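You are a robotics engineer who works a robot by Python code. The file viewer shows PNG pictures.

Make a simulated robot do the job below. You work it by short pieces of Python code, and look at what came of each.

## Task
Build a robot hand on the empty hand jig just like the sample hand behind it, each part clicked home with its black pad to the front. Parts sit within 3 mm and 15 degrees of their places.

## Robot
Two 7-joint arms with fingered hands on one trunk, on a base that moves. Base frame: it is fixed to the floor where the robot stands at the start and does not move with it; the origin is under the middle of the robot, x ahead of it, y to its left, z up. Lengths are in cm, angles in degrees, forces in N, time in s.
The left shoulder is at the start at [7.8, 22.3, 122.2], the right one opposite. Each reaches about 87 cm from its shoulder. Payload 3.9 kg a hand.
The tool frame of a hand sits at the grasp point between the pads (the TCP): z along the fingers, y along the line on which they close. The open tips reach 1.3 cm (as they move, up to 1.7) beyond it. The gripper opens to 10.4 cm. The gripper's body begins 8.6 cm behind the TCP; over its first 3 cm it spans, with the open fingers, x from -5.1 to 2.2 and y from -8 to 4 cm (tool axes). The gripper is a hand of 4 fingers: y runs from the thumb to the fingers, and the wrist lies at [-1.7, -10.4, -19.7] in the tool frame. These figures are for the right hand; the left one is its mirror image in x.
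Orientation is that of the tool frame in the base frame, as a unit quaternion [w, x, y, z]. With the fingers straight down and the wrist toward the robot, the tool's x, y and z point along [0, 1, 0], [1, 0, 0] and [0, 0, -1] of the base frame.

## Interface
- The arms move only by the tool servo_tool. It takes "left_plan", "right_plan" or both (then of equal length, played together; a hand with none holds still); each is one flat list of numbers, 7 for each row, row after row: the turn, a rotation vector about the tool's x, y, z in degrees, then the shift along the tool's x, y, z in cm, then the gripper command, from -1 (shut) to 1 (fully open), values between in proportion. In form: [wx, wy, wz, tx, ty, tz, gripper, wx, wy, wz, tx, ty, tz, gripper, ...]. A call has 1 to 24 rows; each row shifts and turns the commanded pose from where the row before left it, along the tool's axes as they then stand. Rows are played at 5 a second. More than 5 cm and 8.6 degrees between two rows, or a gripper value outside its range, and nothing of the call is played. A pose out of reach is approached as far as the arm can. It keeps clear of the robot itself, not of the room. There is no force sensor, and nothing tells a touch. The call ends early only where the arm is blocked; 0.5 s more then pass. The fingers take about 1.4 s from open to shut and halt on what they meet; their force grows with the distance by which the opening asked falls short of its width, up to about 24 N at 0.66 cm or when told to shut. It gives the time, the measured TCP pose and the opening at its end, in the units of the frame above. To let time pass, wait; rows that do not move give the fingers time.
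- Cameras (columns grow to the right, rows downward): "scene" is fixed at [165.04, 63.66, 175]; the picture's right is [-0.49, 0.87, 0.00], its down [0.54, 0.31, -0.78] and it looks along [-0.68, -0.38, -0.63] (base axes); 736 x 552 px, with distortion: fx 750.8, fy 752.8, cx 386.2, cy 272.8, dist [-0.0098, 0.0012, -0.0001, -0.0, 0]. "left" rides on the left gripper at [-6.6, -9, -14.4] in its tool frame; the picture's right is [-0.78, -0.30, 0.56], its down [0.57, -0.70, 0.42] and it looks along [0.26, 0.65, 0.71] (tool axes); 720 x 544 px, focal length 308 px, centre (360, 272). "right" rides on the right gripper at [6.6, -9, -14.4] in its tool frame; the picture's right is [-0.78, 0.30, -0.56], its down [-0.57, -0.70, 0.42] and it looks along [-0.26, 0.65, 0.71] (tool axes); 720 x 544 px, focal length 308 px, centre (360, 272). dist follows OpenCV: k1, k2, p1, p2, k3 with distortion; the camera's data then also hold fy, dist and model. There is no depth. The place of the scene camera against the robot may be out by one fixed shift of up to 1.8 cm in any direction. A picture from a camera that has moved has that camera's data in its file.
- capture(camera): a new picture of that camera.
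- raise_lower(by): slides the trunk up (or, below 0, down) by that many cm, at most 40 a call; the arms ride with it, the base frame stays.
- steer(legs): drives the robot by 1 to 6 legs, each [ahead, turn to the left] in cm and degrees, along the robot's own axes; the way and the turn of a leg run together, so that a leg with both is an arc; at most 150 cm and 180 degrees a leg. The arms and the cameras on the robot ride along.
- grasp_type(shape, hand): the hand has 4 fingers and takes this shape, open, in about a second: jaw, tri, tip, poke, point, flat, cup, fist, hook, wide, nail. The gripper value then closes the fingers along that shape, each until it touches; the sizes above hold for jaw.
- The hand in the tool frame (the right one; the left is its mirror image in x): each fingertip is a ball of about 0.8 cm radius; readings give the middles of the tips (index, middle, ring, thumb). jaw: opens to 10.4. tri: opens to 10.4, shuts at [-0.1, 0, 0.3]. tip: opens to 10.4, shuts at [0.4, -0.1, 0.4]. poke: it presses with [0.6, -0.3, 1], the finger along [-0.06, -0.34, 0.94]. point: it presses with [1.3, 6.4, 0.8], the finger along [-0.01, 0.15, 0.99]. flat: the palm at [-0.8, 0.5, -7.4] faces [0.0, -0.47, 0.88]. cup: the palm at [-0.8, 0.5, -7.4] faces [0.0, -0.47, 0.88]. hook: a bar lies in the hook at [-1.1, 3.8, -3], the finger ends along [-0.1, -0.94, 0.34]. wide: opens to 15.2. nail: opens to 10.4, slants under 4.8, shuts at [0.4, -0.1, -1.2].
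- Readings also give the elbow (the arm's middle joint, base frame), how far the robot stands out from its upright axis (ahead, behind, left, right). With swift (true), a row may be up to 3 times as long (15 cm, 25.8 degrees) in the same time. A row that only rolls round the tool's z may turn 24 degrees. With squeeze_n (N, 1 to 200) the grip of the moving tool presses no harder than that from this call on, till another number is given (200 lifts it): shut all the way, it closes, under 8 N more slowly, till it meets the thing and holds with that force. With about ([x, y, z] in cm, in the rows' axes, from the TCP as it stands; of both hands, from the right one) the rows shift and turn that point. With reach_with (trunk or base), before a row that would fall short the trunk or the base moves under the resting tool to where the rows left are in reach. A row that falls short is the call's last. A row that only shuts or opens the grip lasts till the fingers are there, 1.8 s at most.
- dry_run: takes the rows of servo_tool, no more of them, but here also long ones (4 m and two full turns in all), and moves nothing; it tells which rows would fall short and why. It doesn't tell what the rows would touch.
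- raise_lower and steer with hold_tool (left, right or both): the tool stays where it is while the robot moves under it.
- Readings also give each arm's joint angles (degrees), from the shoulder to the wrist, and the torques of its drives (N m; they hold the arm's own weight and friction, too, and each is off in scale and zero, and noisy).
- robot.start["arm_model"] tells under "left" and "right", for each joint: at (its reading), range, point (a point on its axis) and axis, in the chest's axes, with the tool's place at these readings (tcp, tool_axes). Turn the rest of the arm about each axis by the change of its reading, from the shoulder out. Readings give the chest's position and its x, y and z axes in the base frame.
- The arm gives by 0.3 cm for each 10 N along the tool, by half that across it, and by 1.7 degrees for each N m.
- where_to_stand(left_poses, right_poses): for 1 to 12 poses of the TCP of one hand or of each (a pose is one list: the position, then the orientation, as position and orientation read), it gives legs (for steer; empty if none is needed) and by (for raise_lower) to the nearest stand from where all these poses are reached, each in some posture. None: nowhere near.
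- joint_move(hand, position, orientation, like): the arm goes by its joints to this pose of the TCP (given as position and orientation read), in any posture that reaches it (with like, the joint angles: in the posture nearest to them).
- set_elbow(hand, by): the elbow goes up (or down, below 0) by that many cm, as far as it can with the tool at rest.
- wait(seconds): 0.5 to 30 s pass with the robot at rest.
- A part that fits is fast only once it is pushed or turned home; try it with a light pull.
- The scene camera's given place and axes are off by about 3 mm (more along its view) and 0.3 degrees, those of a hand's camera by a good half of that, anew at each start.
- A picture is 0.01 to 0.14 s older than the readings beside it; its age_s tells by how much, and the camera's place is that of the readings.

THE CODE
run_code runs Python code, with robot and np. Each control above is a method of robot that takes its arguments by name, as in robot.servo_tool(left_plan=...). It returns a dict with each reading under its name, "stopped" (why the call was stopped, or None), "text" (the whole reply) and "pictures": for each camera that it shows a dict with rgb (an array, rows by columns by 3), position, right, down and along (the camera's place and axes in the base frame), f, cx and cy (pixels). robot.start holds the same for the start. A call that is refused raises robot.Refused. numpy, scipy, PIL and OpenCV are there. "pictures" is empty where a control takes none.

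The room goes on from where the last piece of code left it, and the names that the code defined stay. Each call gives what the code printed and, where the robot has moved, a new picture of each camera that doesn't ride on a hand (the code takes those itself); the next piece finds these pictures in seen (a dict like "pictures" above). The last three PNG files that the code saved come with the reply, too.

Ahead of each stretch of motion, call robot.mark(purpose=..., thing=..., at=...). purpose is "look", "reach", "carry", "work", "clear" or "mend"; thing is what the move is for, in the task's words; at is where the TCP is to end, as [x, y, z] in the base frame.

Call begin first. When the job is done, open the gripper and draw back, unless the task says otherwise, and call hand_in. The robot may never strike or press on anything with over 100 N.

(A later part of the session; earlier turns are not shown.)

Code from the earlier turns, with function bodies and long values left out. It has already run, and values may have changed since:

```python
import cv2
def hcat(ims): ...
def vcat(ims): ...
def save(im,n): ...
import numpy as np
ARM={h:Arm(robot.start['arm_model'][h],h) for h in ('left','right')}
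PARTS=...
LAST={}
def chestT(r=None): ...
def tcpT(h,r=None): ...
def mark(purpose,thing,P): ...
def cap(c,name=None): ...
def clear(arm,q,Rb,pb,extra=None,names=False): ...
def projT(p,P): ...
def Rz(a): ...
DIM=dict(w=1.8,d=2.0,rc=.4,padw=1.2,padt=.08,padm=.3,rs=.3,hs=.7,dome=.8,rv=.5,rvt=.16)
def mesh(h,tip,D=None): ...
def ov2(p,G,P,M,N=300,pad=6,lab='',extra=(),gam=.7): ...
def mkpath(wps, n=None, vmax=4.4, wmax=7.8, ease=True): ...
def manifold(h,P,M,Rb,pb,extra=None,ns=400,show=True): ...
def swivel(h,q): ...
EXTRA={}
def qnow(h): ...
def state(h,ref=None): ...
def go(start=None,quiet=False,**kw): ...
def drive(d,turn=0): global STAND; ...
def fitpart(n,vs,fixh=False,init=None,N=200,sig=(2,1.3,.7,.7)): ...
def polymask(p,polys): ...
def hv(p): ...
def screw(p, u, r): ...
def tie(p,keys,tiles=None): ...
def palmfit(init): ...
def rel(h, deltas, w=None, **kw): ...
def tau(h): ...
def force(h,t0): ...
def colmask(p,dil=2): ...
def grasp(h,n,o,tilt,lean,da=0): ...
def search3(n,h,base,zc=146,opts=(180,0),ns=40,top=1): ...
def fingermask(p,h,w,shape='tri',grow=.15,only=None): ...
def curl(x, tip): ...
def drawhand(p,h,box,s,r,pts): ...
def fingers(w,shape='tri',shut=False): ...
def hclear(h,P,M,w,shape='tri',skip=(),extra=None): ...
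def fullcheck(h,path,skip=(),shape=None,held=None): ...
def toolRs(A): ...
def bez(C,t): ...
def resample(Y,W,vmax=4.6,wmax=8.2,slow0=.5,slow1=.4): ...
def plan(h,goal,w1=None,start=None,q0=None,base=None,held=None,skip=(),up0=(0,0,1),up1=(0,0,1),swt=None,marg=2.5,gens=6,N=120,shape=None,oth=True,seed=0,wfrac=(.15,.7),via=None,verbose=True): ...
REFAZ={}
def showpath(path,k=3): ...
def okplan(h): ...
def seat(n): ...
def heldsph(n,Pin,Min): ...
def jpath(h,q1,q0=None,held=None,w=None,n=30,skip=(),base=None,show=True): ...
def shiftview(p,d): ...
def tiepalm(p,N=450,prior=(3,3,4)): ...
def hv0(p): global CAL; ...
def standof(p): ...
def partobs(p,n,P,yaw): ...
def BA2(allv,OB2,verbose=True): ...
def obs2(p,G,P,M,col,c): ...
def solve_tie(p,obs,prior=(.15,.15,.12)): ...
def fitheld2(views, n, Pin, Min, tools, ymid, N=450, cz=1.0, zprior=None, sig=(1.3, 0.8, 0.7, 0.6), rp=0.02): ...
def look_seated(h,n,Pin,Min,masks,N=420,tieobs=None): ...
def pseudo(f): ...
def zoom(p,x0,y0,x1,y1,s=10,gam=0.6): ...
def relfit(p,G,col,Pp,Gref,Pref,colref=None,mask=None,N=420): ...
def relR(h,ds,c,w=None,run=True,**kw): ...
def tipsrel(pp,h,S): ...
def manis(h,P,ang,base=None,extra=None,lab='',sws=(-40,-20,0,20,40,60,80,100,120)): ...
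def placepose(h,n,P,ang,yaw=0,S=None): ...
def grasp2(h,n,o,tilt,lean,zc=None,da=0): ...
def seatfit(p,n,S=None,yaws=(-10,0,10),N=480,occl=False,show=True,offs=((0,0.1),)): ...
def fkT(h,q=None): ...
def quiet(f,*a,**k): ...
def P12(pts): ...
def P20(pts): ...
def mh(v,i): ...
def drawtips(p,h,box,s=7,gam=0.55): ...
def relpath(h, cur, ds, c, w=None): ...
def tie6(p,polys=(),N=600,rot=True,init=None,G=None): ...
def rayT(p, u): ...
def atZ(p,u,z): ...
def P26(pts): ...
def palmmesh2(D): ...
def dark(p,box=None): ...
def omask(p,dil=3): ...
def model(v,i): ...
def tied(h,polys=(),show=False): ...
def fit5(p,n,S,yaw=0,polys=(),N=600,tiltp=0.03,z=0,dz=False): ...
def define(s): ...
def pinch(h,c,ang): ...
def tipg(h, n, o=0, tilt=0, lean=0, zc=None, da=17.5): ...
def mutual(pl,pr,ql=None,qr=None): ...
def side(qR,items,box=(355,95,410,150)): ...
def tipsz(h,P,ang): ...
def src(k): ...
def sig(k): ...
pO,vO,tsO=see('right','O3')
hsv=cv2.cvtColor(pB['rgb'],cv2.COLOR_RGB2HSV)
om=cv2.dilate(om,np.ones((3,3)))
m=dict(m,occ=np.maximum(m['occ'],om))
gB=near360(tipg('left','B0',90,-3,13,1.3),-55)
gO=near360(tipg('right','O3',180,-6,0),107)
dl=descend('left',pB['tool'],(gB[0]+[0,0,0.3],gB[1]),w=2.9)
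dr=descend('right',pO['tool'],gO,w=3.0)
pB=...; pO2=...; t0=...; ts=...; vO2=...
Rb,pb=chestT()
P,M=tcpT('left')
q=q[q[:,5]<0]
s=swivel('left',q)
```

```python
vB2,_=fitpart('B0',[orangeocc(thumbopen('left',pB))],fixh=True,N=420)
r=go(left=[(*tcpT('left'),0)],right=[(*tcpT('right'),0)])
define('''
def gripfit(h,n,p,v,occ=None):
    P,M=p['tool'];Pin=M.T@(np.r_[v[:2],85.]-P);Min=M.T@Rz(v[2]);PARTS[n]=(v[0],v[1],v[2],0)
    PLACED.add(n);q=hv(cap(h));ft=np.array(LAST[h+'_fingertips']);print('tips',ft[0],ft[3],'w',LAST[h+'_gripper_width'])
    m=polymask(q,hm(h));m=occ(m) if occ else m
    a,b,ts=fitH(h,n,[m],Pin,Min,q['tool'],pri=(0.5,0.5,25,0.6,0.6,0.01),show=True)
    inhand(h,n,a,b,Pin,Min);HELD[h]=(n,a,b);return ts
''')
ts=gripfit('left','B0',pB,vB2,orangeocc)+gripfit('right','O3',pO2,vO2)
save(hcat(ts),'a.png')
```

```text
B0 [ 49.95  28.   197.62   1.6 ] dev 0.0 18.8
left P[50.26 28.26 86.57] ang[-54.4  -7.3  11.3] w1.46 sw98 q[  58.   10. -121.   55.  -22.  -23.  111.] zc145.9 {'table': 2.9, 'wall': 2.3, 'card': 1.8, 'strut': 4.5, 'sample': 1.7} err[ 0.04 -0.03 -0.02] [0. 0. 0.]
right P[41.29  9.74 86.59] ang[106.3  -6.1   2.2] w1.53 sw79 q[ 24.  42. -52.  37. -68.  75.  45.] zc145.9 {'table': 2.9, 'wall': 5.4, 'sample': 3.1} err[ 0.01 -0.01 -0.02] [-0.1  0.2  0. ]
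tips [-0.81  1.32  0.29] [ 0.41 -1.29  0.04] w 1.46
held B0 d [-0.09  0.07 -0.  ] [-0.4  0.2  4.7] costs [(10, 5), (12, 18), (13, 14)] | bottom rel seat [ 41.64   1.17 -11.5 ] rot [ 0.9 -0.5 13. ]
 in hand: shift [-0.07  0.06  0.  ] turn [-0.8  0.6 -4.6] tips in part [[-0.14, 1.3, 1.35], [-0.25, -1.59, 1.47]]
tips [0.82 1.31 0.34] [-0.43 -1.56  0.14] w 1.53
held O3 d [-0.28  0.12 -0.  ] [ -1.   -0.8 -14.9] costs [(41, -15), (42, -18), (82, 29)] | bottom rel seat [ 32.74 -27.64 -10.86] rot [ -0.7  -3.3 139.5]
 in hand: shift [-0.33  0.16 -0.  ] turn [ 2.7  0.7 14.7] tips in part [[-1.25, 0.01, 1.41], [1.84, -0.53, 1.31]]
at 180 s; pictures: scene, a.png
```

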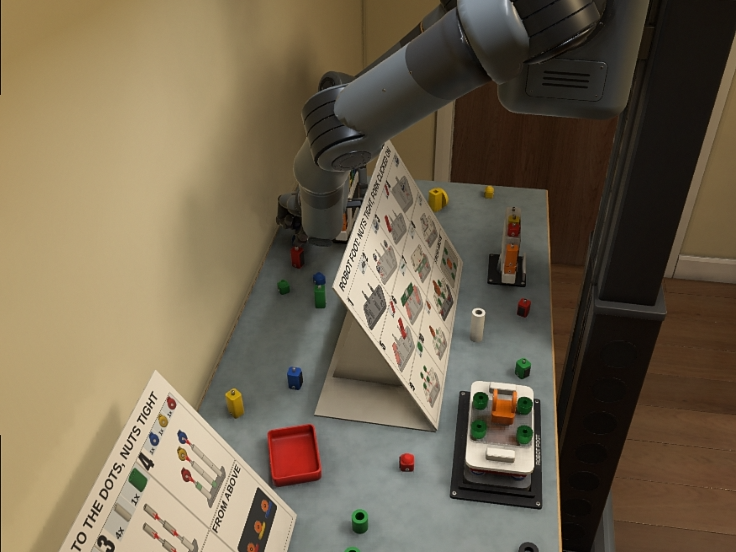

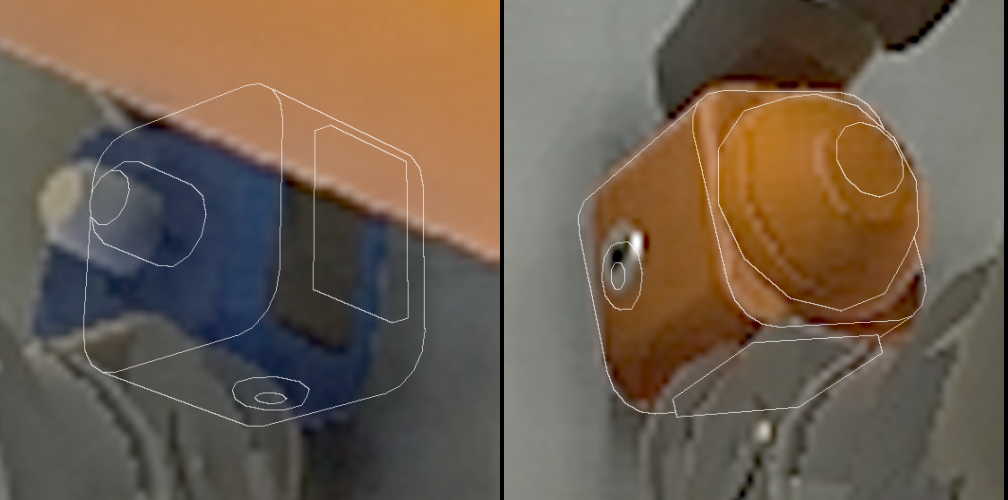

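```python
base=chestT()
cl=tcpT('left');cr=tcpT('right')
hl=heldsph(*HELD['left']);hr=heldsph(*HELD['right'])
P0,A0,_=state('left',-55)
pl=plan('left',(np.array([44.6,36.1,117.6]),np.array([-55,-9.6,4.8])),w1=2,start=(P0,A0,2.0),held=hl,skip=('B0',),swt=120,marg=2.5,gens=10,N=160)
showpath(pl,1)
pl=[(P,M,0) for P,M,w in pl]
Rb,pb=base
qs=simcheck('left',qnow('left'),[(P,M,2) for P,M,w in pl],base,(*cl,2),skip=('B0',),held=HELD['left'])
for i,q in enumerate(qs): 
    D=clear(ARM['left'],q,Rb,pb,EXTRA,names=True);print(i,q.round(0),round(float(swivel('left',q))),{k:round(float(v),1) for k,v in D.items() if v<4})
print(drvclear('left',qs[-1],base,-22,held=HELD['left'],w=2))
```

```text
plan left 9 rows cost 14.3 {'err': 0.01, 'arm': 2.1, 'hand': 0.15, 'handmin': 0.62, 'comfort': 16.0, 'sw': 124.0, 'len': 33.0} [ 107.   52. -131.  128.   -6.  -30.  112.]
(50,28,89|-56,-7,11) > (50,29,92|-60,-6,9) > (49,30,97|-63,-6,8) > (49,32,101|-64,-6,6) > (49,33,105|-63,-6,5) > (48,34,109|-61,-7,5) > (47,35,113|-58,-8,5) > (45,36,116|-56,-9,5) > (45,36,118|-55,-10,5)
 left 9 rows err 0.01 comfort 16.0 end [ 107.   52. -131.  128.   -6.  -30.  112.] sw 124.0 arm {'table': 5.0, 'wall': 2.2, 'card': 2.3, 'strut': 4.5, 'sample': 2.5} hand {'table': 0.71, 'wall': 2.1, 'card': 2.02, 'sample': 2.09, 'loose': 1.94} held {'table': 2.1, 'wall': 5.8, 'sample': 5.0, 'loose': 4.1}
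0 [  62.   13. -122.   62.  -20.  -23.  110.] 102 {'wall': 2.2, 'card': 3.0, 'sample': 2.5}
1 [  68.   19. -122.   73.  -19.  -22.  109.] 107 {'wall': 2.3, 'sample': 3.4}
2 [  74.   26. -123.   82.  -18.  -19.  108.] 112 {'wall': 2.5, 'card': 2.3}
3 [  80.   31. -124.   91.  -17.  -17.  108.] 115 {'wall': 2.6, 'card': 2.9}
4 [  87.   37. -125.  100.  -15.  -18.  109.] 118 {'wall': 3.0}
5 [  93.   42. -127.  109.  -12.  -21.  111.] 121 {'wall': 3.7}
6 [ 100.   47. -129.  118.   -9.  -25.  112.] 123 {}
7 [ 104.   50. -130.  125.   -7.  -28.  112.] 124 {}
8 [ 107.   52. -131.  128.   -6.  -30.  112.] 124 {}
{'card': 3.9}
at 180 s; pictures: none, as the robot has not moved
```

```python
pr_=mkpath([state('right',107)[:2]+(0,),(np.array([41.5,9.7,90.5]),np.array([106.3,-6,2.2]),0),(np.array([43.0,9.5,96.8]),np.array([106.5,-6,2.3]),0)],n=len(pl))
qs=simcheck('right',qnow('right'),[(P,M,2) for P,M,w in pr_],base,(*cr,2),skip=('O3',),held=HELD['right'])
print(drvclear('right',qs[-1],base,-22,held=HELD['right'],w=2))
if dry2(left=pl,right=pr_):
    mark('carry',label('B0')+' and '+label('O3'),seat('B0'))
    r=go(left=pl,right=pr_)
    pl_=hv(cap('left'));pr2=hv(cap('right'))
    save(hcat([pl_['rgb'],pr2['rgb']]),'b.png')
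    ts=[]
    for h,p in (('left',pl_),('right',pr2)):
        n,Pin,Min=HELD[h];a,b,t=fitH(h,n,[polymask(p,hm(h))],Pin,Min,p['tool'],pri=(2,2,8,0.05,0.05,0.01),show=True);inhand(h,n,a,b,Pin,Min);HELD[h]=(n,a,b);ts+=t
    save(hcat(ts),'a.png')
    base=chestT();print(drvclear('left',qnow('left'),base,-22,held=HELD['left'],w=2),drvclear('right',qnow('right'),base,-22,held=HELD['right'],w=2))
```

```text
right 9 rows err 0.0 comfort 37.0 end [ 24.  56. -48.  60. -67.  78.  59.] sw 82.0 arm {'table': 3.7, 'wall': 3.4, 'sample': 3.2} hand {'table': 0.4} held {'table': 0.7, 'sample': 5.9, 'loose': 6.0}
{'sample': 2.8, 'wall': 3.4, 'tubes': 5.4}
dry: every row is in reach |  | 
left P[ 44.42  35.88 117.72] ang[-55.   -9.4   4.9] w1.44 sw123 q[ 106.   52. -130.  129.   -4.  -31.  109.] zc146.0 {} err[-0.18 -0.22  0.12] [0.2 0.  0. ]
right P[42.65  9.31 96.78] ang[106.3  -6.1   2.2] w1.53 sw83 q[ 23.  56. -48.  61. -67.  78.  58.] zc146.0 {'wall': 4.0, 'sample': 4.5} err[-0.35 -0.19 -0.02] [ 0.1 -0.1 -0.3]
held B0 d [0.12 0.04 0.04] [-0.3 -0.2 -4. ] costs [(31, -4), (31, -4), (31, -4)] | bottom rel seat [35.91  8.67 19.65] rot [-5.1  4.4 15.9]
 in hand: shift [0.1  0.06 0.04] turn [ 1.2 -0.3  3.8] tips in part [[0.05, 1.25, 1.24], [0.18, -1.5, 1.27]]
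held O3 d [ 0.14 -0.01  0.01] [-6.5  2.   9.7] costs [(53, 10), (53, 10), (58, 9)] | bottom rel seat [ 33.94 -28.04  -0.63] rot [  6.7  -7.1 129.5]
 in hand: shift [0.19 0.12 0.01] turn [  0.9   6.3 -10. ] tips in part [[-1.2, -0.07, 1.28], [1.82, -0.5, 1.56]]
{'card': 4.2} {'sample': 3.0, 'wall': 4.0, 'tubes': 5.5}
at 182 s; pictures: scene, b.png, a.png
```

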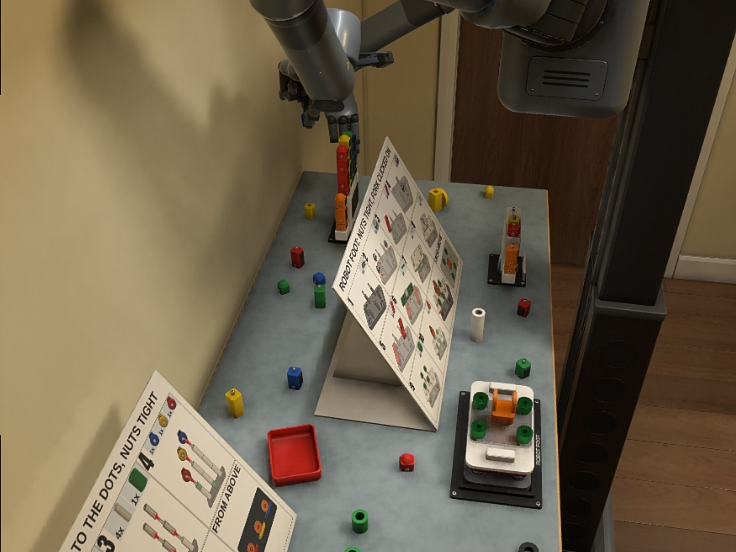

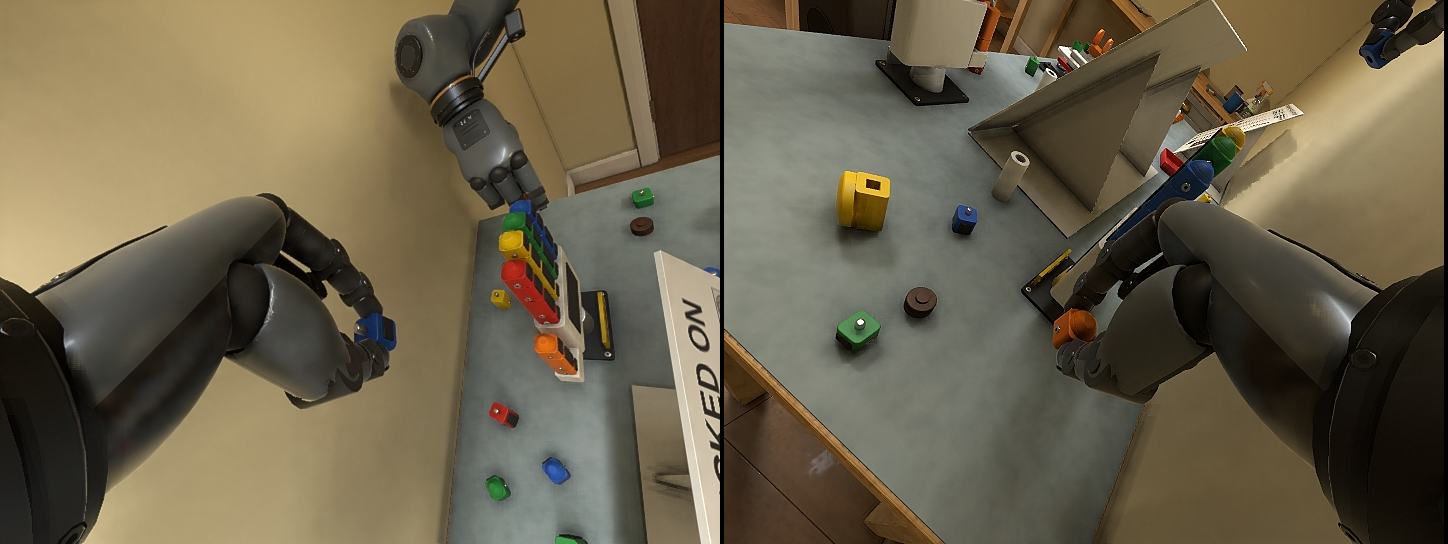

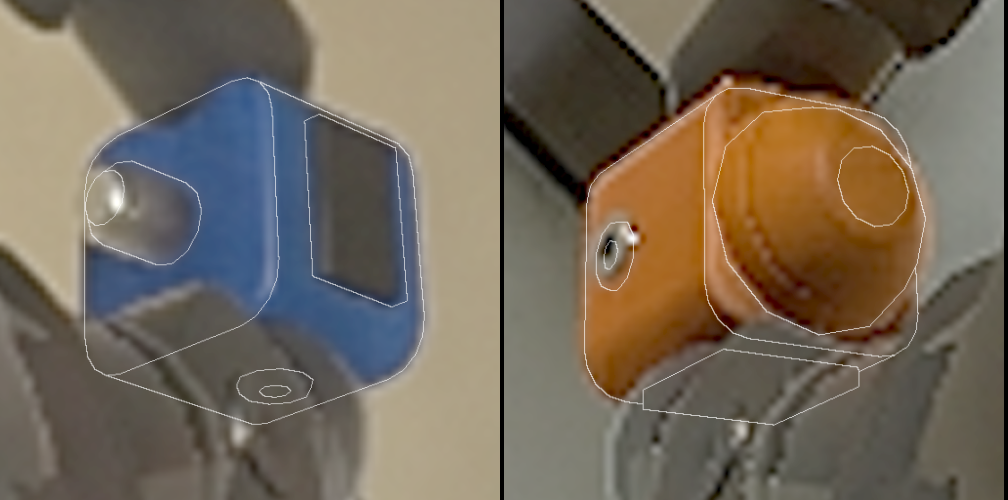

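```python
mark('carry',label('B0')+' and '+label('O3'),seat('B0'))
r=drive(-21.5)
print(chestT()[1].round(2),state('left',-55),state('right',107))
G=mesh(2.05,True);print(type(G),len(G),[getattr(x,'shape',type(x)) for x in G])
save(cv2.resize(pB['rgb'][50:330,100:400],None,fx=3.5,fy=3.5,interpolation=cv2.INTER_CUBIC),'a.png')
```

```text
drive None [-21.3  41.5  -1.6] [-20.86  41.46 146.01] -1.8
left P[ 23.12  36.6  117.76] ang[-55.   -9.5   5. ] w1.44 sw123 q[ 106.   52. -130.  129.   -4.  -30.  109.] zc146.0 {}
right P[21.33 10.16 96.85] ang[106.4  -6.1   2. ] w1.53 sw83 q[ 23.  56. -48.  61. -67.  78.  58.] zc146.0 {}
[-20.86  41.46 146.01] (array([ 23.12,  36.6 , 117.76]), array([-54.98,  -9.51,   5.05]), 0) (array([21.33, 10.16, 96.85]), array([106.39,  -6.06,   1.96]), np.float64(0.0))
<class 'dict'> 5 [<class 'str'>, <class 'str'>, <class 'str'>, <class 'str'>, <class 'str'>]
at 185 s; pictures: scene, a.png
```

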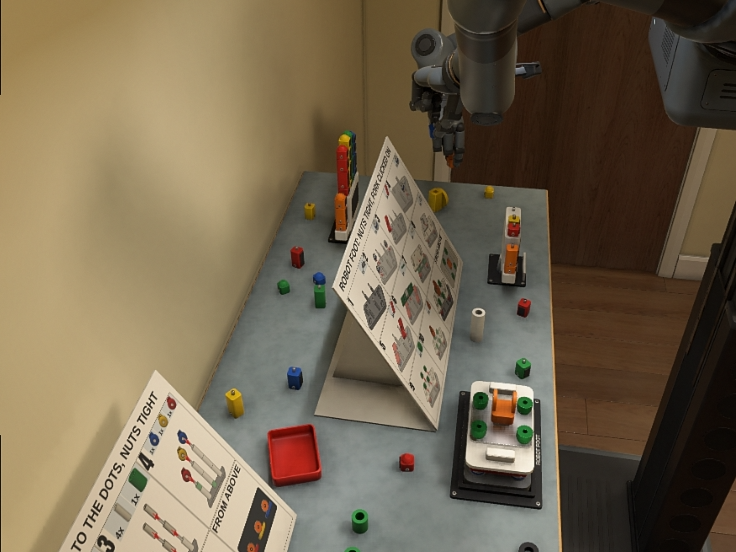

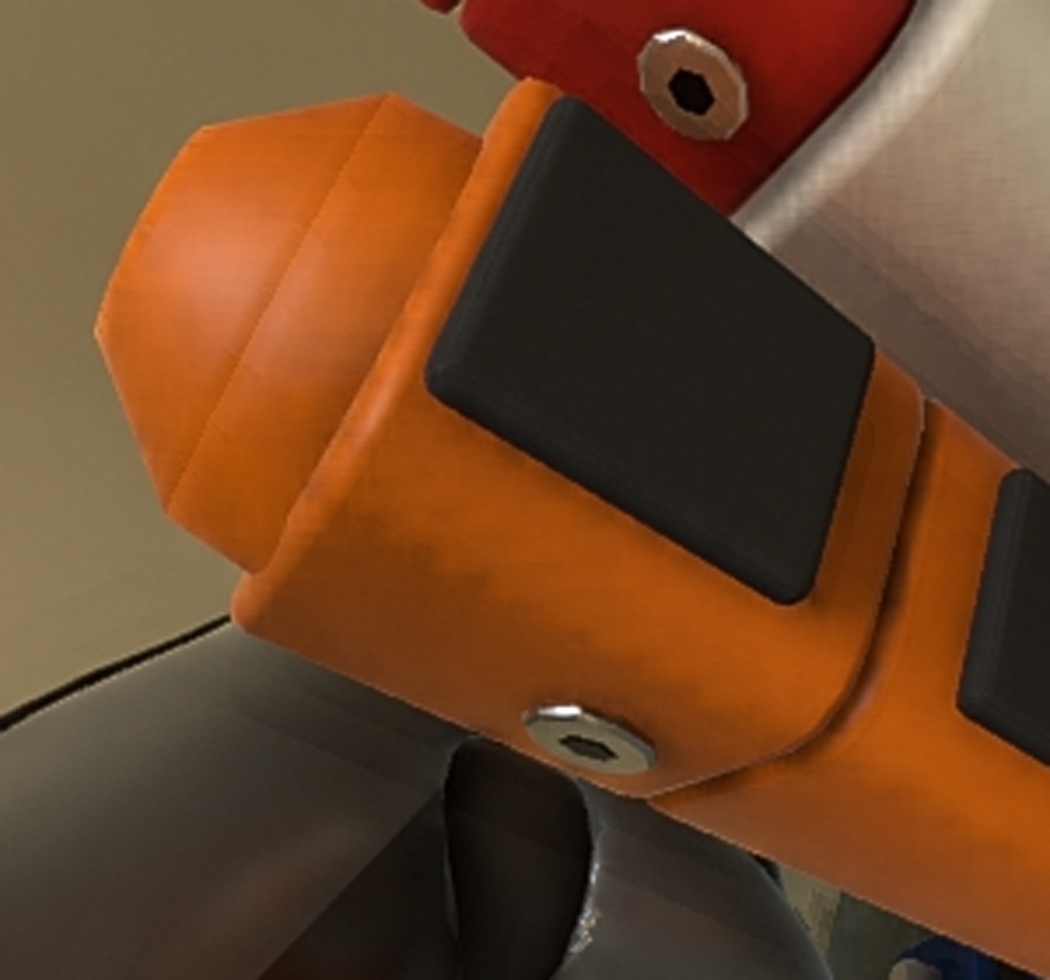

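```python
pth=carryplan('left',azref=-70,swt=100)
print(okplan('left'));mutual(pth,None);dry2(left=pth)
for k,v in G.items(): print(k,type(v),getattr(v,'shape',None) or (len(v),[getattr(x,'shape',x) for x in v][:3]))
import dis
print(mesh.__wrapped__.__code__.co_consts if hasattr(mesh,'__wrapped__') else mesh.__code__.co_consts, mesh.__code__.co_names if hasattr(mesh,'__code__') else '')
```

```text
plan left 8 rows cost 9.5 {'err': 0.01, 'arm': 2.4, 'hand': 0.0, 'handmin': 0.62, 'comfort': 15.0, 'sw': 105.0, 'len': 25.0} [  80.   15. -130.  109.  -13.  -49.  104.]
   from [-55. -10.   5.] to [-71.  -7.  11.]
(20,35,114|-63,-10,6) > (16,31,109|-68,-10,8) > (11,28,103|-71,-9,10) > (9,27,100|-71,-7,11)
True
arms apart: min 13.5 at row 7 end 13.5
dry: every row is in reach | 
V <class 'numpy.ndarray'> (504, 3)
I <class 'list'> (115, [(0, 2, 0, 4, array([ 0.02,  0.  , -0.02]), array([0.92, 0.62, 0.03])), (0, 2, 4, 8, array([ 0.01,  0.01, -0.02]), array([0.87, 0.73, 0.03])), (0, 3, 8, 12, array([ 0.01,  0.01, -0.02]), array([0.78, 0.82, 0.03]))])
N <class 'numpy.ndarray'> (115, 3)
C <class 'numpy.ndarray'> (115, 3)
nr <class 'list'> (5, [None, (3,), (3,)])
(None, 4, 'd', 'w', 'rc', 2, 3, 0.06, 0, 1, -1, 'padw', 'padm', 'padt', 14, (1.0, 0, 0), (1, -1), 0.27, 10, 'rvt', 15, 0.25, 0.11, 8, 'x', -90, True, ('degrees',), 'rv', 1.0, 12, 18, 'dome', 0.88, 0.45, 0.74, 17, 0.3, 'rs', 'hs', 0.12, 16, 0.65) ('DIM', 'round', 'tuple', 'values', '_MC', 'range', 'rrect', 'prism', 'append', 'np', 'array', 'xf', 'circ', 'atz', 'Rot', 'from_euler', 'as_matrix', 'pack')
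at 185 s; pictures: scene
```

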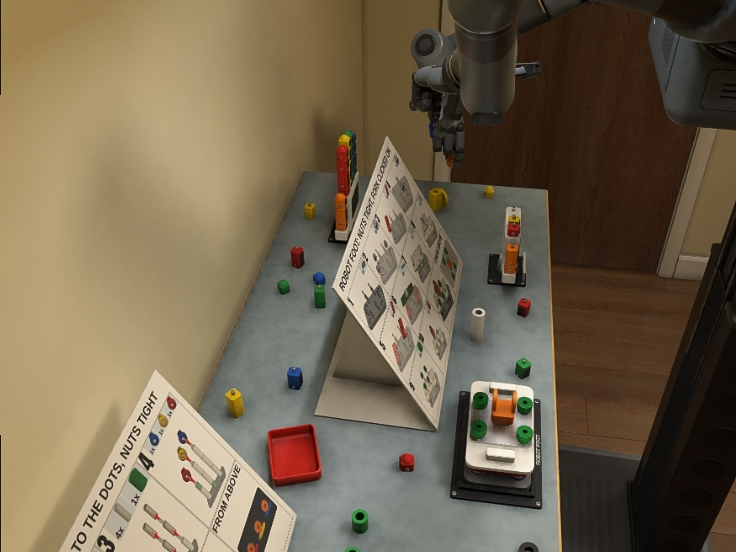

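```python
mark('carry',label('B0'),pth[-1][0]);REFAZ['left']=-71
r=go(left=pth)
cur=measure('left',second='right')
print(DIM)
```

```text
left P[ 8.34 27.01 99.39] ang[-71.   -7.2  11.1] w1.44 sw104 q[  79.   15. -130.  109.  -13.  -50.  104.] zc146.2 {'built': 2.5} err[-0.21  0.07 -0.2 ] [-0.3 -0.   0.3]
tie [0.07 0.11 0.05] [-0.1 -0.1 -0.1] sd [0.08 0.02 0.08] {'jfl': [-0.1, 0.0], 'jfr': [-0.1, -0.2], 'R0': [-0.0, -0.1], 'Y0': [-0.2, -0.0], 'palm': [0.6, 0.4]} tool [ 8.56 27.07 99.49]
tie [ 0.16  0.02 -0.1 ] [ 0.  -0.1 -0. ] sd [0.12 0.17 0.14] {'jbr': [0.1, -0.1], 'Y0': [-0.1, -0.3], 'palm': [-0.0, 0.2]} tool [21.63 10.04 96.71]
held B0 d [ 0.01 -0.02 -0.01] [ 1.2 -1.9 -1.4] costs [(29, -1), (29, -1), (30, -1)] | bottom rel seat [-0.03  0.14  1.41] rot [-0.1  2.1  1.6]
 in hand: shift [-0.03 -0.04 -0.03] turn [-0.3 -2.2  1.3] tips in part [[0.08, 1.27, 1.23], [0.15, -1.48, 1.24]]
{'w': 1.83, 'd': 1.92, 'rc': 0.36, 'padw': 1.16, 'padt': 0.14, 'padm': 0.4, 'rs': 0.3, 'hs': 0.64, 'dome': 0.8, 'rv': 0.6, 'rvt': 0.06}
at 187 s; pictures: scene, a.png
```

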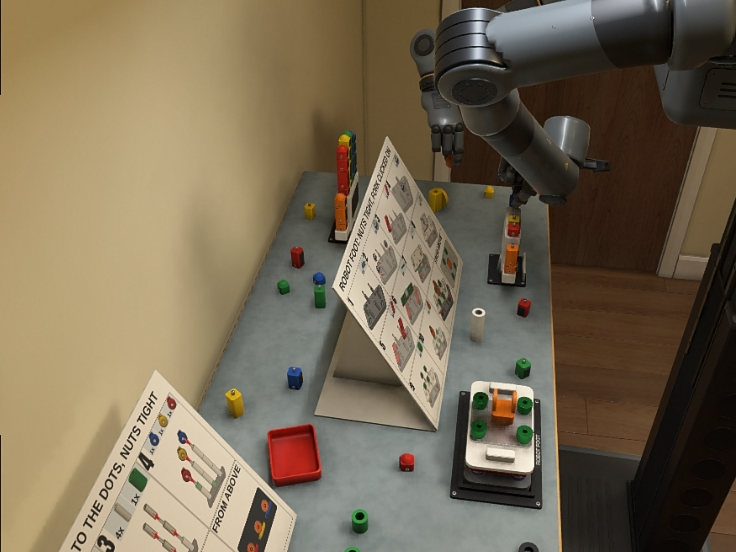

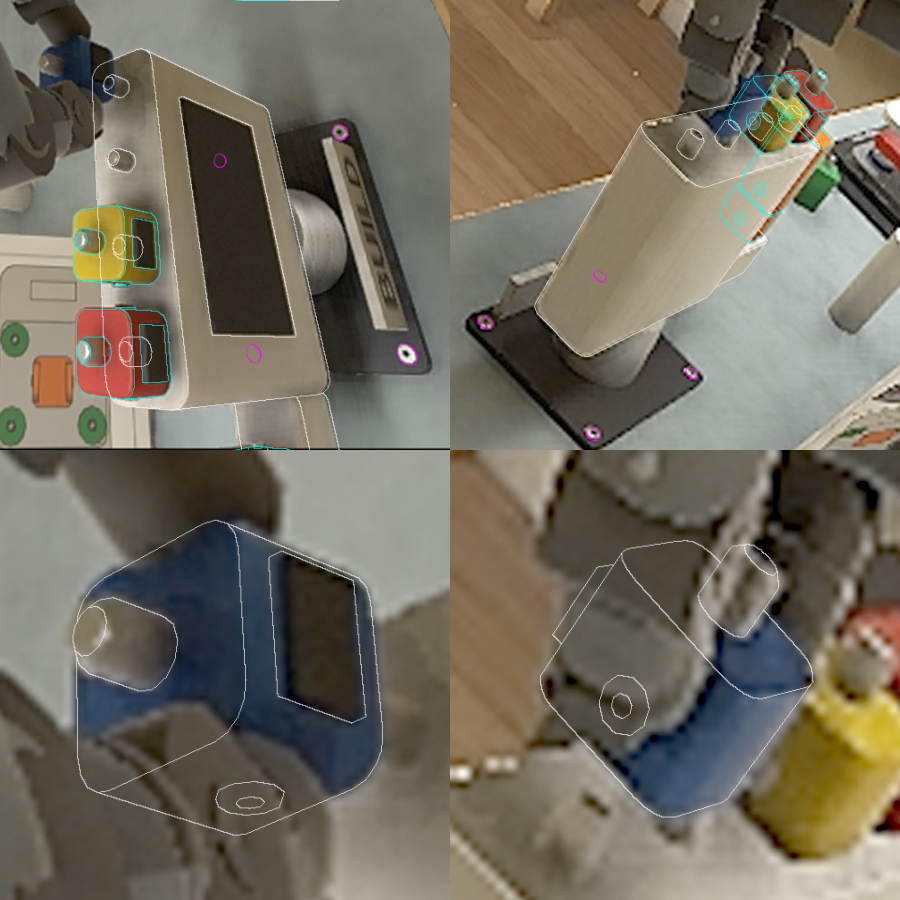

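```python
F=put('left',cur,0,zend=0.2)
cur,yaw,d=onpeg('left',second='right')
```

```text
put 6 rows {'built': -0.19} force [ 1.8 -0.7 -1.2] [-0.78, 1.27, 0.39] [-0.04, -1.37, 0.19]
on peg B0 pos [ 0.06 -0.06  0.22] tilt [-0.5  1.7] yaw -0.3 [(19, np.float64(-0.3)), (19, np.float64(-0.2)), (19, np.float64(0.0)), (20, np.float64(0.2)), (20, np.float64(0.0))] tips [-0.78, 1.27, 0.39] [-0.04, -1.37, 0.19]
at 188 s; pictures: scene, a.png
```

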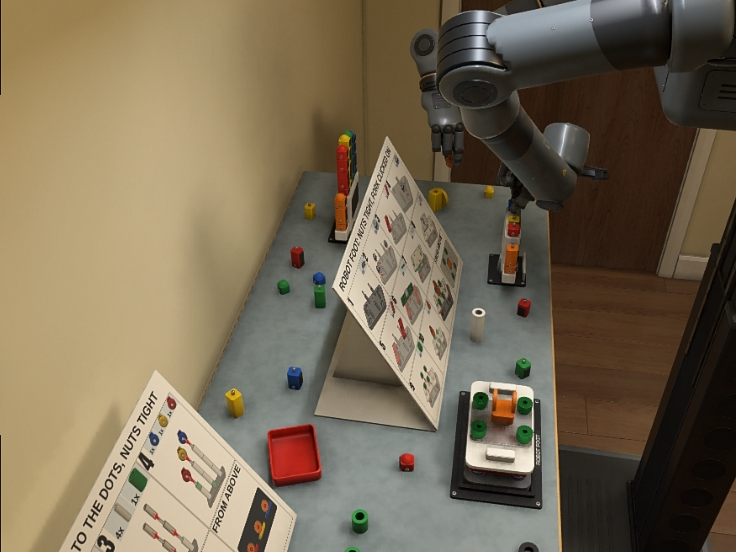

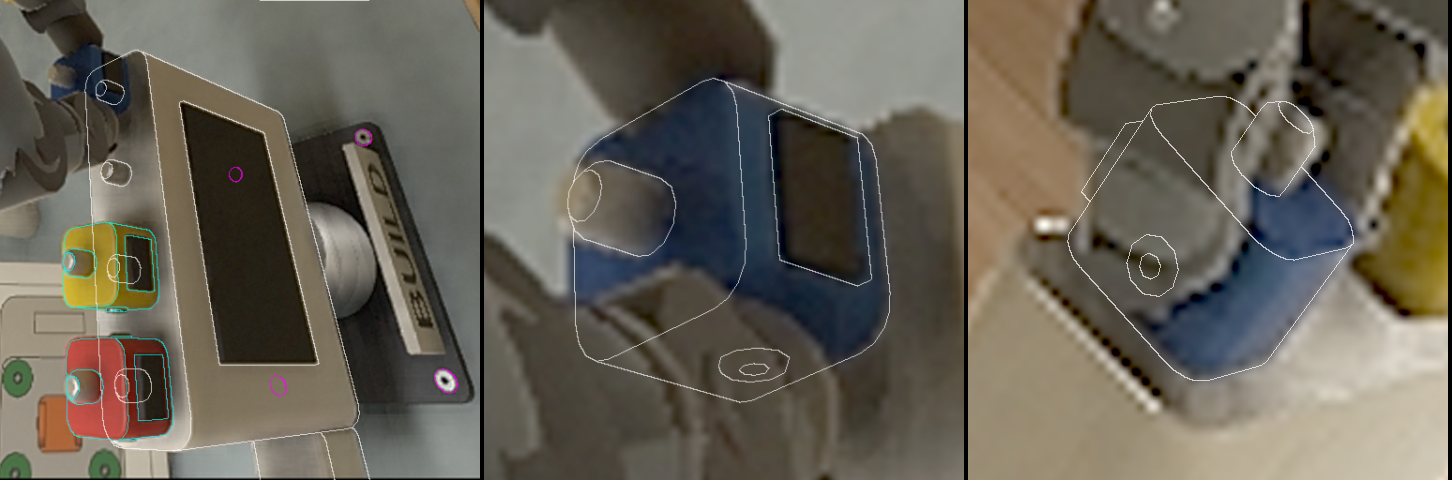

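```python
print(src('click'))
ok=finish('left',0.22,second='right',w=2.1)
```

```text
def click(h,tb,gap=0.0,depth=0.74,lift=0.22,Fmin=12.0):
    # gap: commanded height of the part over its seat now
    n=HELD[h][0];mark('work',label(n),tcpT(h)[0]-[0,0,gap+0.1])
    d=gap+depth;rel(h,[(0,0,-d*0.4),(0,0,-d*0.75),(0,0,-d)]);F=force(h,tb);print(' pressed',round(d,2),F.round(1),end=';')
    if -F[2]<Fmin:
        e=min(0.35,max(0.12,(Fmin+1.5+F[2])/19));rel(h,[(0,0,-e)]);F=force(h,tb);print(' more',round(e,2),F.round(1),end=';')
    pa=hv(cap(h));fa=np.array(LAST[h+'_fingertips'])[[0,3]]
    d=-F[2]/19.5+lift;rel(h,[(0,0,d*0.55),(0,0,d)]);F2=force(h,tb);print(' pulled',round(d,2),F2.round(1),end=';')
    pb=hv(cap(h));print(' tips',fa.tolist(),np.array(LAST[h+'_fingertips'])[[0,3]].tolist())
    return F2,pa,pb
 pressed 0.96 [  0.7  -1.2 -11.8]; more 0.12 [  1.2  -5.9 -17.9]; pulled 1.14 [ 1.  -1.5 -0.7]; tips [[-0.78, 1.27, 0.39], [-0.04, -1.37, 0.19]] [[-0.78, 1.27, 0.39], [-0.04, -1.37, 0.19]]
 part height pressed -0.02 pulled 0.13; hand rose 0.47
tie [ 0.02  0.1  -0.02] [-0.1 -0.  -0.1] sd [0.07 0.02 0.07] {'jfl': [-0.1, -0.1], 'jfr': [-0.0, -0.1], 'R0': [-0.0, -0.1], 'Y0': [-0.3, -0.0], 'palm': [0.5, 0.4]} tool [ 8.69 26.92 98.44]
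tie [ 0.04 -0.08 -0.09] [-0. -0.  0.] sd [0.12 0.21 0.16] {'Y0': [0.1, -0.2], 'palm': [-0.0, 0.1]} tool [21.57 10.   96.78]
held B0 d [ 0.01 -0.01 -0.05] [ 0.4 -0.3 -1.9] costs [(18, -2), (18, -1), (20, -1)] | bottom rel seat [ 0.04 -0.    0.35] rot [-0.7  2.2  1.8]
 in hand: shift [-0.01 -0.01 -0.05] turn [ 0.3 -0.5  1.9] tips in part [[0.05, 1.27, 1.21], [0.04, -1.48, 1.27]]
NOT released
at 190 s; pictures: scene, b.png, a.png
```

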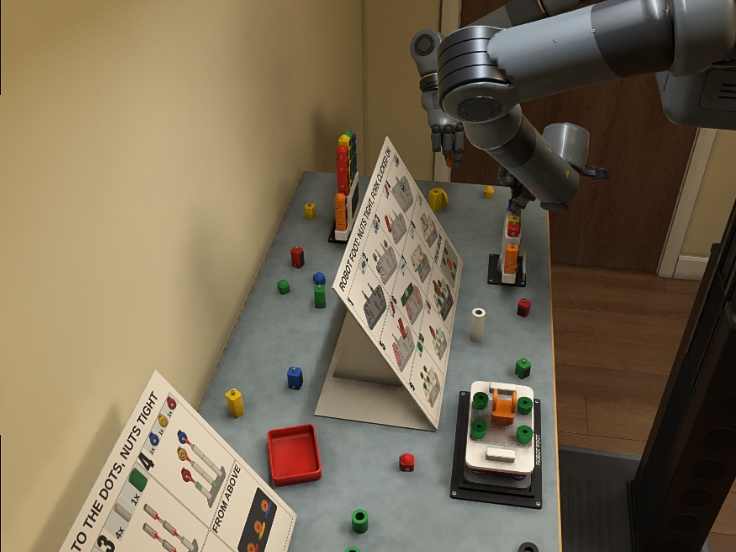

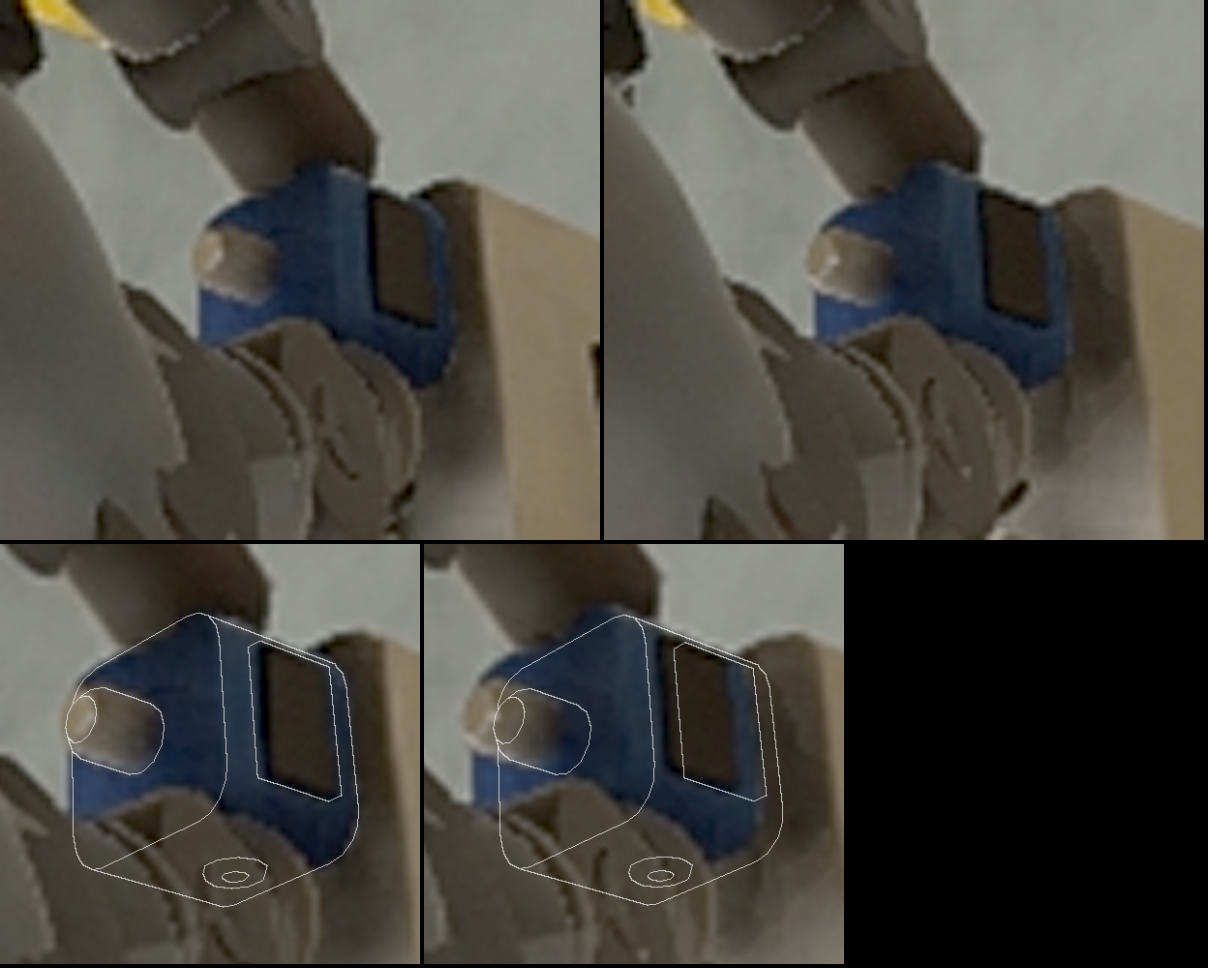

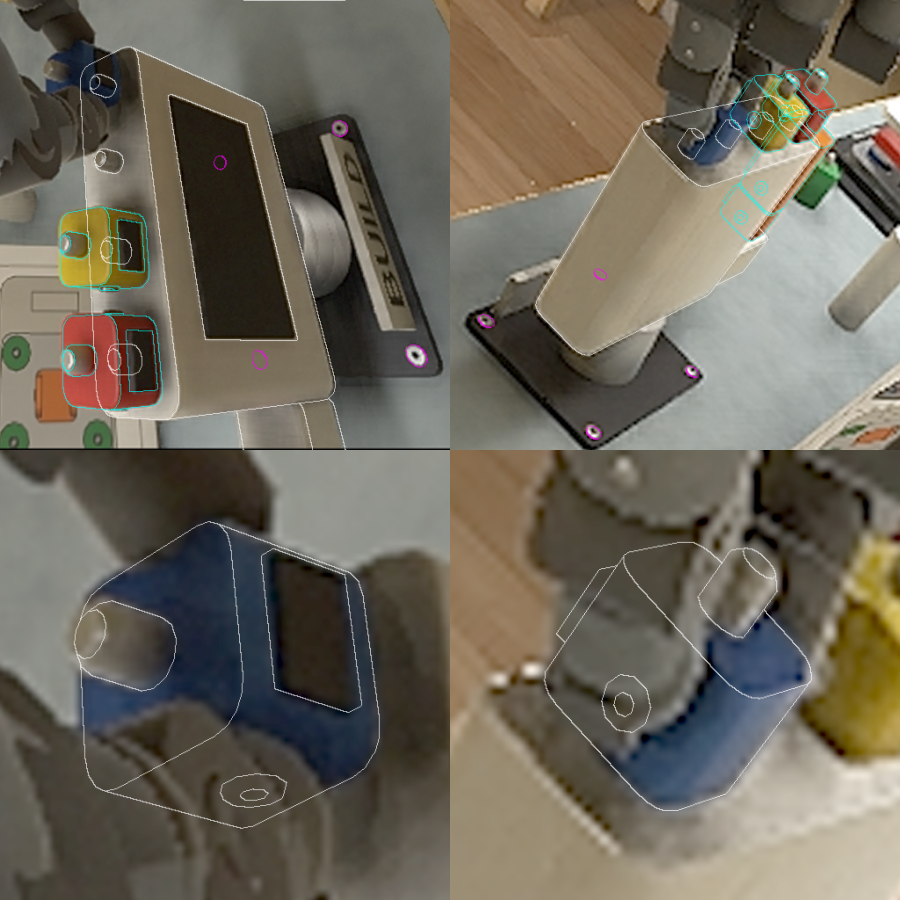

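```python
define('''
def shiftpx(a,b,box,col,s=4):
    # sub-pixel shift of the coloured region between two pictures of one still camera
    x0,y0,x1,y1=box;A=cmask(a['rgb'],col)[y0:y1,x0:x1].astype(np.float32);B=cmask(b['rgb'],col)[y0:y1,x0:x1].astype(np.float32)
    return A,B
def tipsT(h,tool=None):
    P,M=tool or tcpT(h);return P+np.array(LAST[h+'_fingertips'])@M.T
''')
h='left';n='B0';S=seat(n)
off=cur[0]-tcpT(h)[0];print('offset vision-reading',off.round(2))
mark('mend',label(n),tcpT(h)[0]+[0,0,1.3])
rel(h,[(0,0,-0.2,0),(0,0,-0.2,2.1)])
pl0=hv(cap('left'));pr0=hv(cap('right'))
rel(h,[(0,-0.05,0.8,2.1),(0,0,1.65,1.9),(0,0,1.65,0.6)])
print(LAST['left_gripper_width'],(tipsT(h)+off-S).round(2)[[0,3]])
pl1=hv(cap('left'));pr1=hv(cap('right'))
uv=projT(pr1,S+[0,0,1]).round().astype(int).ravel();bx=(uv[0]-30,uv[1]-30,uv[0]+30,uv[1]+30)
save(vcat([hcat([zoom(p,*boxz(h),s=5) for p in (pl0,pl1)]),hcat([zoom(p,*bx,s=8) for p in (pr0,pr1)])]),'a.png')
```

```text
offset vision-reading [ 0.14  0.04 -0.07]
0.56 [[-0.02 -0.86  2.93]
 [-0.01  1.01  2.97]]
at 194 s; pictures: scene, a.png
```

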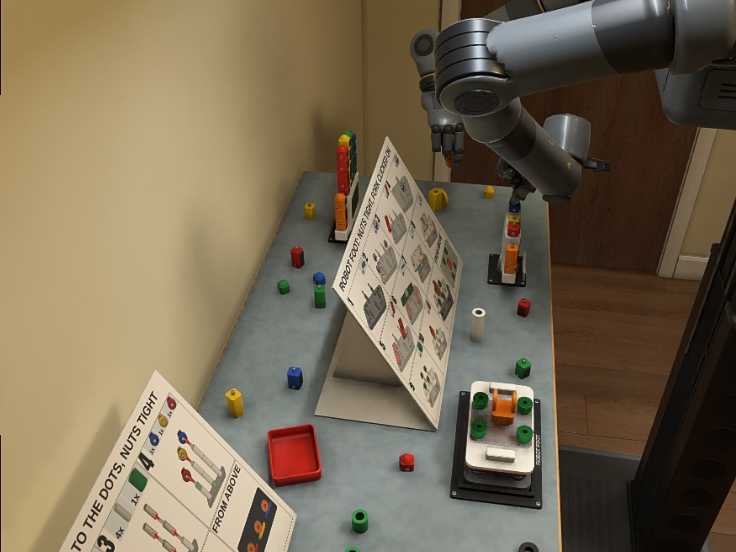

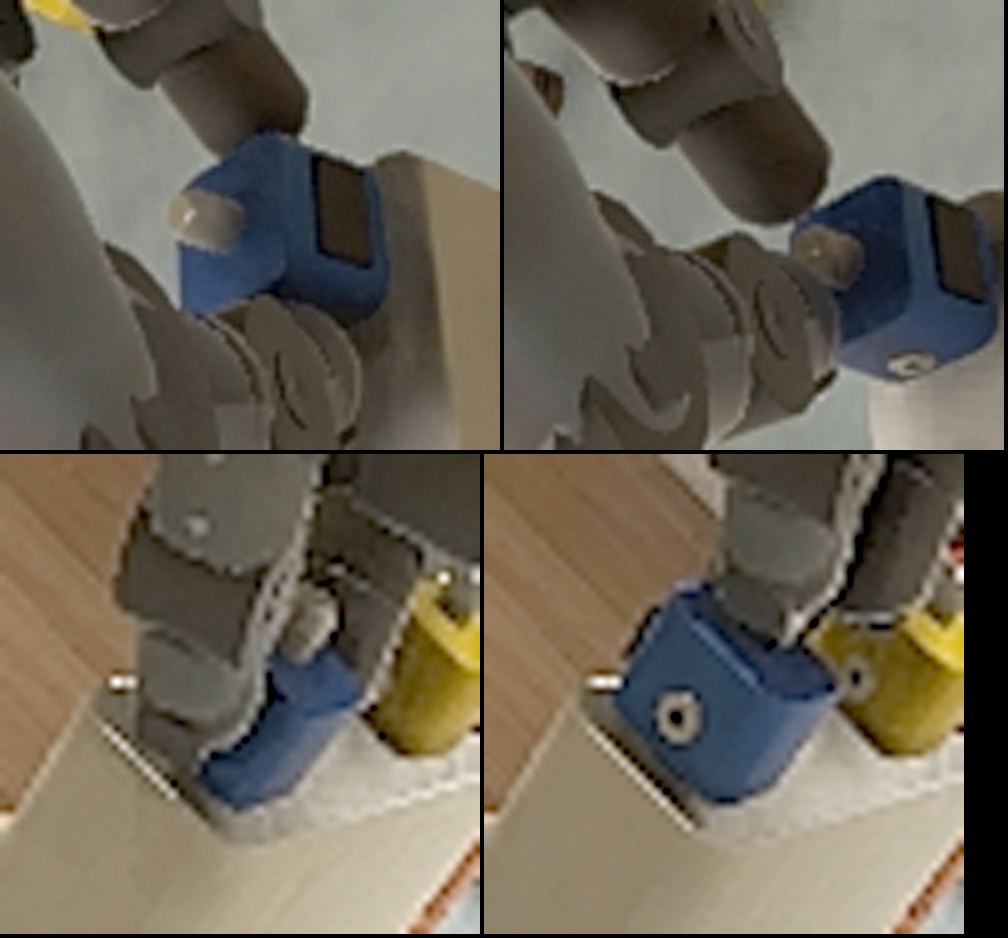

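```python
define('''
def freefit(n,cams,hand=None,z=0.07,yaws=(-8,0,8),N=400,skip='',pics=None,name='a.png',show=True):
    # pose of a part that stands on its peg, not held: height, tilt and yaw from one or more cameras
    S=seat(n) if n not in BUILT else BUILT[n][0];G=mesh(H[n],n[1]=='3');views=[]
    for c in cams:
        if c=='scene': s=shiftview(capS(),-SBS2)
        else: s=handocc(c,tieall(c,p=(pics or {}).get(c),held=HELD.get(c),skip=skip,show=False),HELD.get(c))
        for h in ('left','right'):
            if h!=c and (h==hand or h in HELD):
                o=s.get('occ');s=scenemask(s,h,tcpT(h),S+[0,0,H[n]/2],w=max(0.3,LAST[h+'_gripper_width']))
                if o is not None: s['occ']=np.maximum(s['occ'],o)
        if c==hand: 
            s=dict(s);s['occ']=np.maximum(s['occ'],thumbopen(c,{k:v for k,v in s.items() if k!='occ'})['occ'])
        s=addocc(s,nearer(s,n,S),1)
        par=parent(n)
        if par:
            o=occmask(s,[(mesh(H[par],False),BUILT[par][0],Rz(180))],2)['occ']*(1-cv2.erode(occmask(s,[(G,S+[0,0,z],Rz(180))],0)['occ'],np.ones((3,3))))
            s=dict(s,occ=np.maximum(s['occ'],o))
        views.append(s)
    def m(v,i): return (G,S+v[:3],Rot.from_rotvec([v[3],v[4],0],degrees=True).as_matrix()@Rz(180+v[5]))
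    res=[]
    for y in yaws:
        v,cst=fit2(views,n[0],m,[0,0,z,0,0,y],[0.04]*3+[1.]*3,prior=(12,12,1,0.5,0.5,0.005),sig=(2,1.3,0.8,0.7),ss=5,mean=np.array([0,0,z,0,0,0.]));res.append((cst,v))
    res.sort(key=lambda r:r[0]);v=res[0][1]
    print('free',n,'pos',v[:3].round(2),'tilt',v[3:5].round(1),'yaw',v[5].round(1),[(round(c),round(float(x[5]),1),round(float(x[2]),2)) for c,x in res])
    ts=[ov2(p,*m(v,0),N=N,pad=8,gam=0.6) for p in views]
    if name: save(hcat(ts),name)
    return v,views
''')
print(src('handocc'));print(src('scenemask'));print(src('nearer'));print(src('parent'))
v,vw=freefit('B0',['left','right'],hand='left')
```

```text
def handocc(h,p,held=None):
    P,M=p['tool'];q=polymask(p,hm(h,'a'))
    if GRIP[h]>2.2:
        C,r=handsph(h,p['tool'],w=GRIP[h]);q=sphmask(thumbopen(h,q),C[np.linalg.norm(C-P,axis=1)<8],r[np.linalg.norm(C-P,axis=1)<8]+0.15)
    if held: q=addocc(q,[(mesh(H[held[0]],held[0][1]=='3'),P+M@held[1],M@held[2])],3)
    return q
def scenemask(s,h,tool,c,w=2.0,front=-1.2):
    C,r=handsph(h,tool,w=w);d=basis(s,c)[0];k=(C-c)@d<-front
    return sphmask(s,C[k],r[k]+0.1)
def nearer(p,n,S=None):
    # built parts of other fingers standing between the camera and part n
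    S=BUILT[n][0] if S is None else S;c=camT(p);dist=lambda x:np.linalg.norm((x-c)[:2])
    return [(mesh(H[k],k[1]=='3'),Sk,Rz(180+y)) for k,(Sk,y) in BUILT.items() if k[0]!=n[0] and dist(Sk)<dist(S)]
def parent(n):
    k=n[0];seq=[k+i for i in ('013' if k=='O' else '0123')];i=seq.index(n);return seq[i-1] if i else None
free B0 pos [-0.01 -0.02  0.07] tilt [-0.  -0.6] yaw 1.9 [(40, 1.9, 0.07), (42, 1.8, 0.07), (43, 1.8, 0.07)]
at 194 s; pictures: a.png
```

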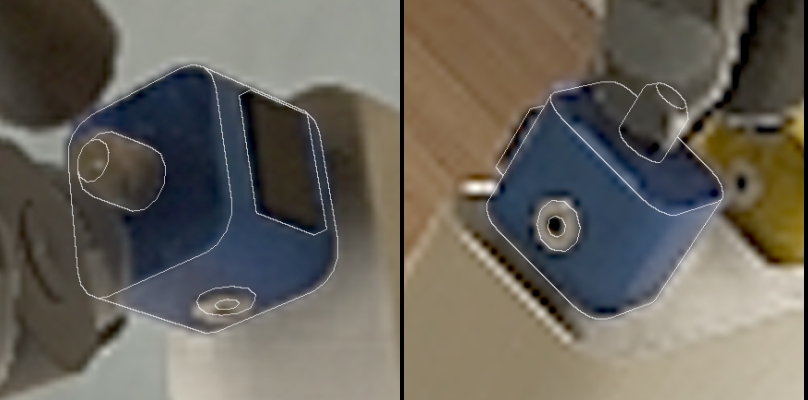

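```python
define('''
def dshift(a,b,n,S=None,keep=None):
    # vertical travel of part n between two pictures of one still camera, by image alignment over the part's lower body
    S=seat(n) if S is None else S;G=mesh(H[n],n[1]=='3')
    m=(occmask(a,[(G,S+[0,0,0.05],Rz(180))],2)['occ']>0)
    hi=S+np.array([[x,y,H[n]*0.75+z] for x in (-1,0,1) for y in (-1,0,1) for z in (0.45,1,2)])
    m&=~(sphmask({k:v for k,v in a.items() if k!='occ'},hi,np.full(len(hi),0.55))['occ']>0)
    if keep is not None: m&=keep
    u0=projT(a,S+[0,0,0.6]).ravel();dz=(projT(a,S+[0,0,0.7]).ravel()-u0)*10
    A=cv2.GaussianBlur(cmask(a['rgb'],n[0]).astype(np.float32),(0,0),0.8);B=cv2.GaussianBlur(cmask(b['rgb'],n[0]).astype(np.float32),(0,0),0.8)
    ys,xs=np.nonzero(m)
    from scipy.ndimage import map_coordinates
    zs=np.arange(-0.5,0.5,0.01);e=[((map_coordinates(B,[ys+dz[1]*z,xs+dz[0]*z],order=1)-A[ys,xs])**2).mean() for z in zs]
    return round(float(zs[np.argmin(e)]),2),round(float(min(e)),4),len(xs)
''')
h='left';mark('work',label('B0'),tcpT(h)[0]-[0,0,0.6]);t0=tau(h)
rel(h,[(0,-0.04,-0.45),(0,-0.07,-0.95),(0,-0.07,-1.35)]);F=force(h,t0);print(F.round(1),LAST['left_gripper_width'],(tipsT(h)+off-S).round(2)[[0,3]])
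pl2=hv(cap('left'));pr2=hv(cap('right'));print('drop',dshift(pr1,pr2,'B0'),dshift(pr0,pr1,'B0'))
save(vcat([hcat([zoom(p,*boxz(h),s=5) for p in (pl1,pl2)]),hcat([zoom(p,*bx,s=8) for p in (pr1,pr2)])]),'a.png')
```

```text
[ -0.4  -1.7 -13.1] 0.74 [[-0.09 -1.08  2.05]
 [ 0.23  1.14  2.17]]
drop (-0.15, 0.0173, 365) (-0.15, 0.1026, 370)
at 195 s; pictures: scene, a.png
```

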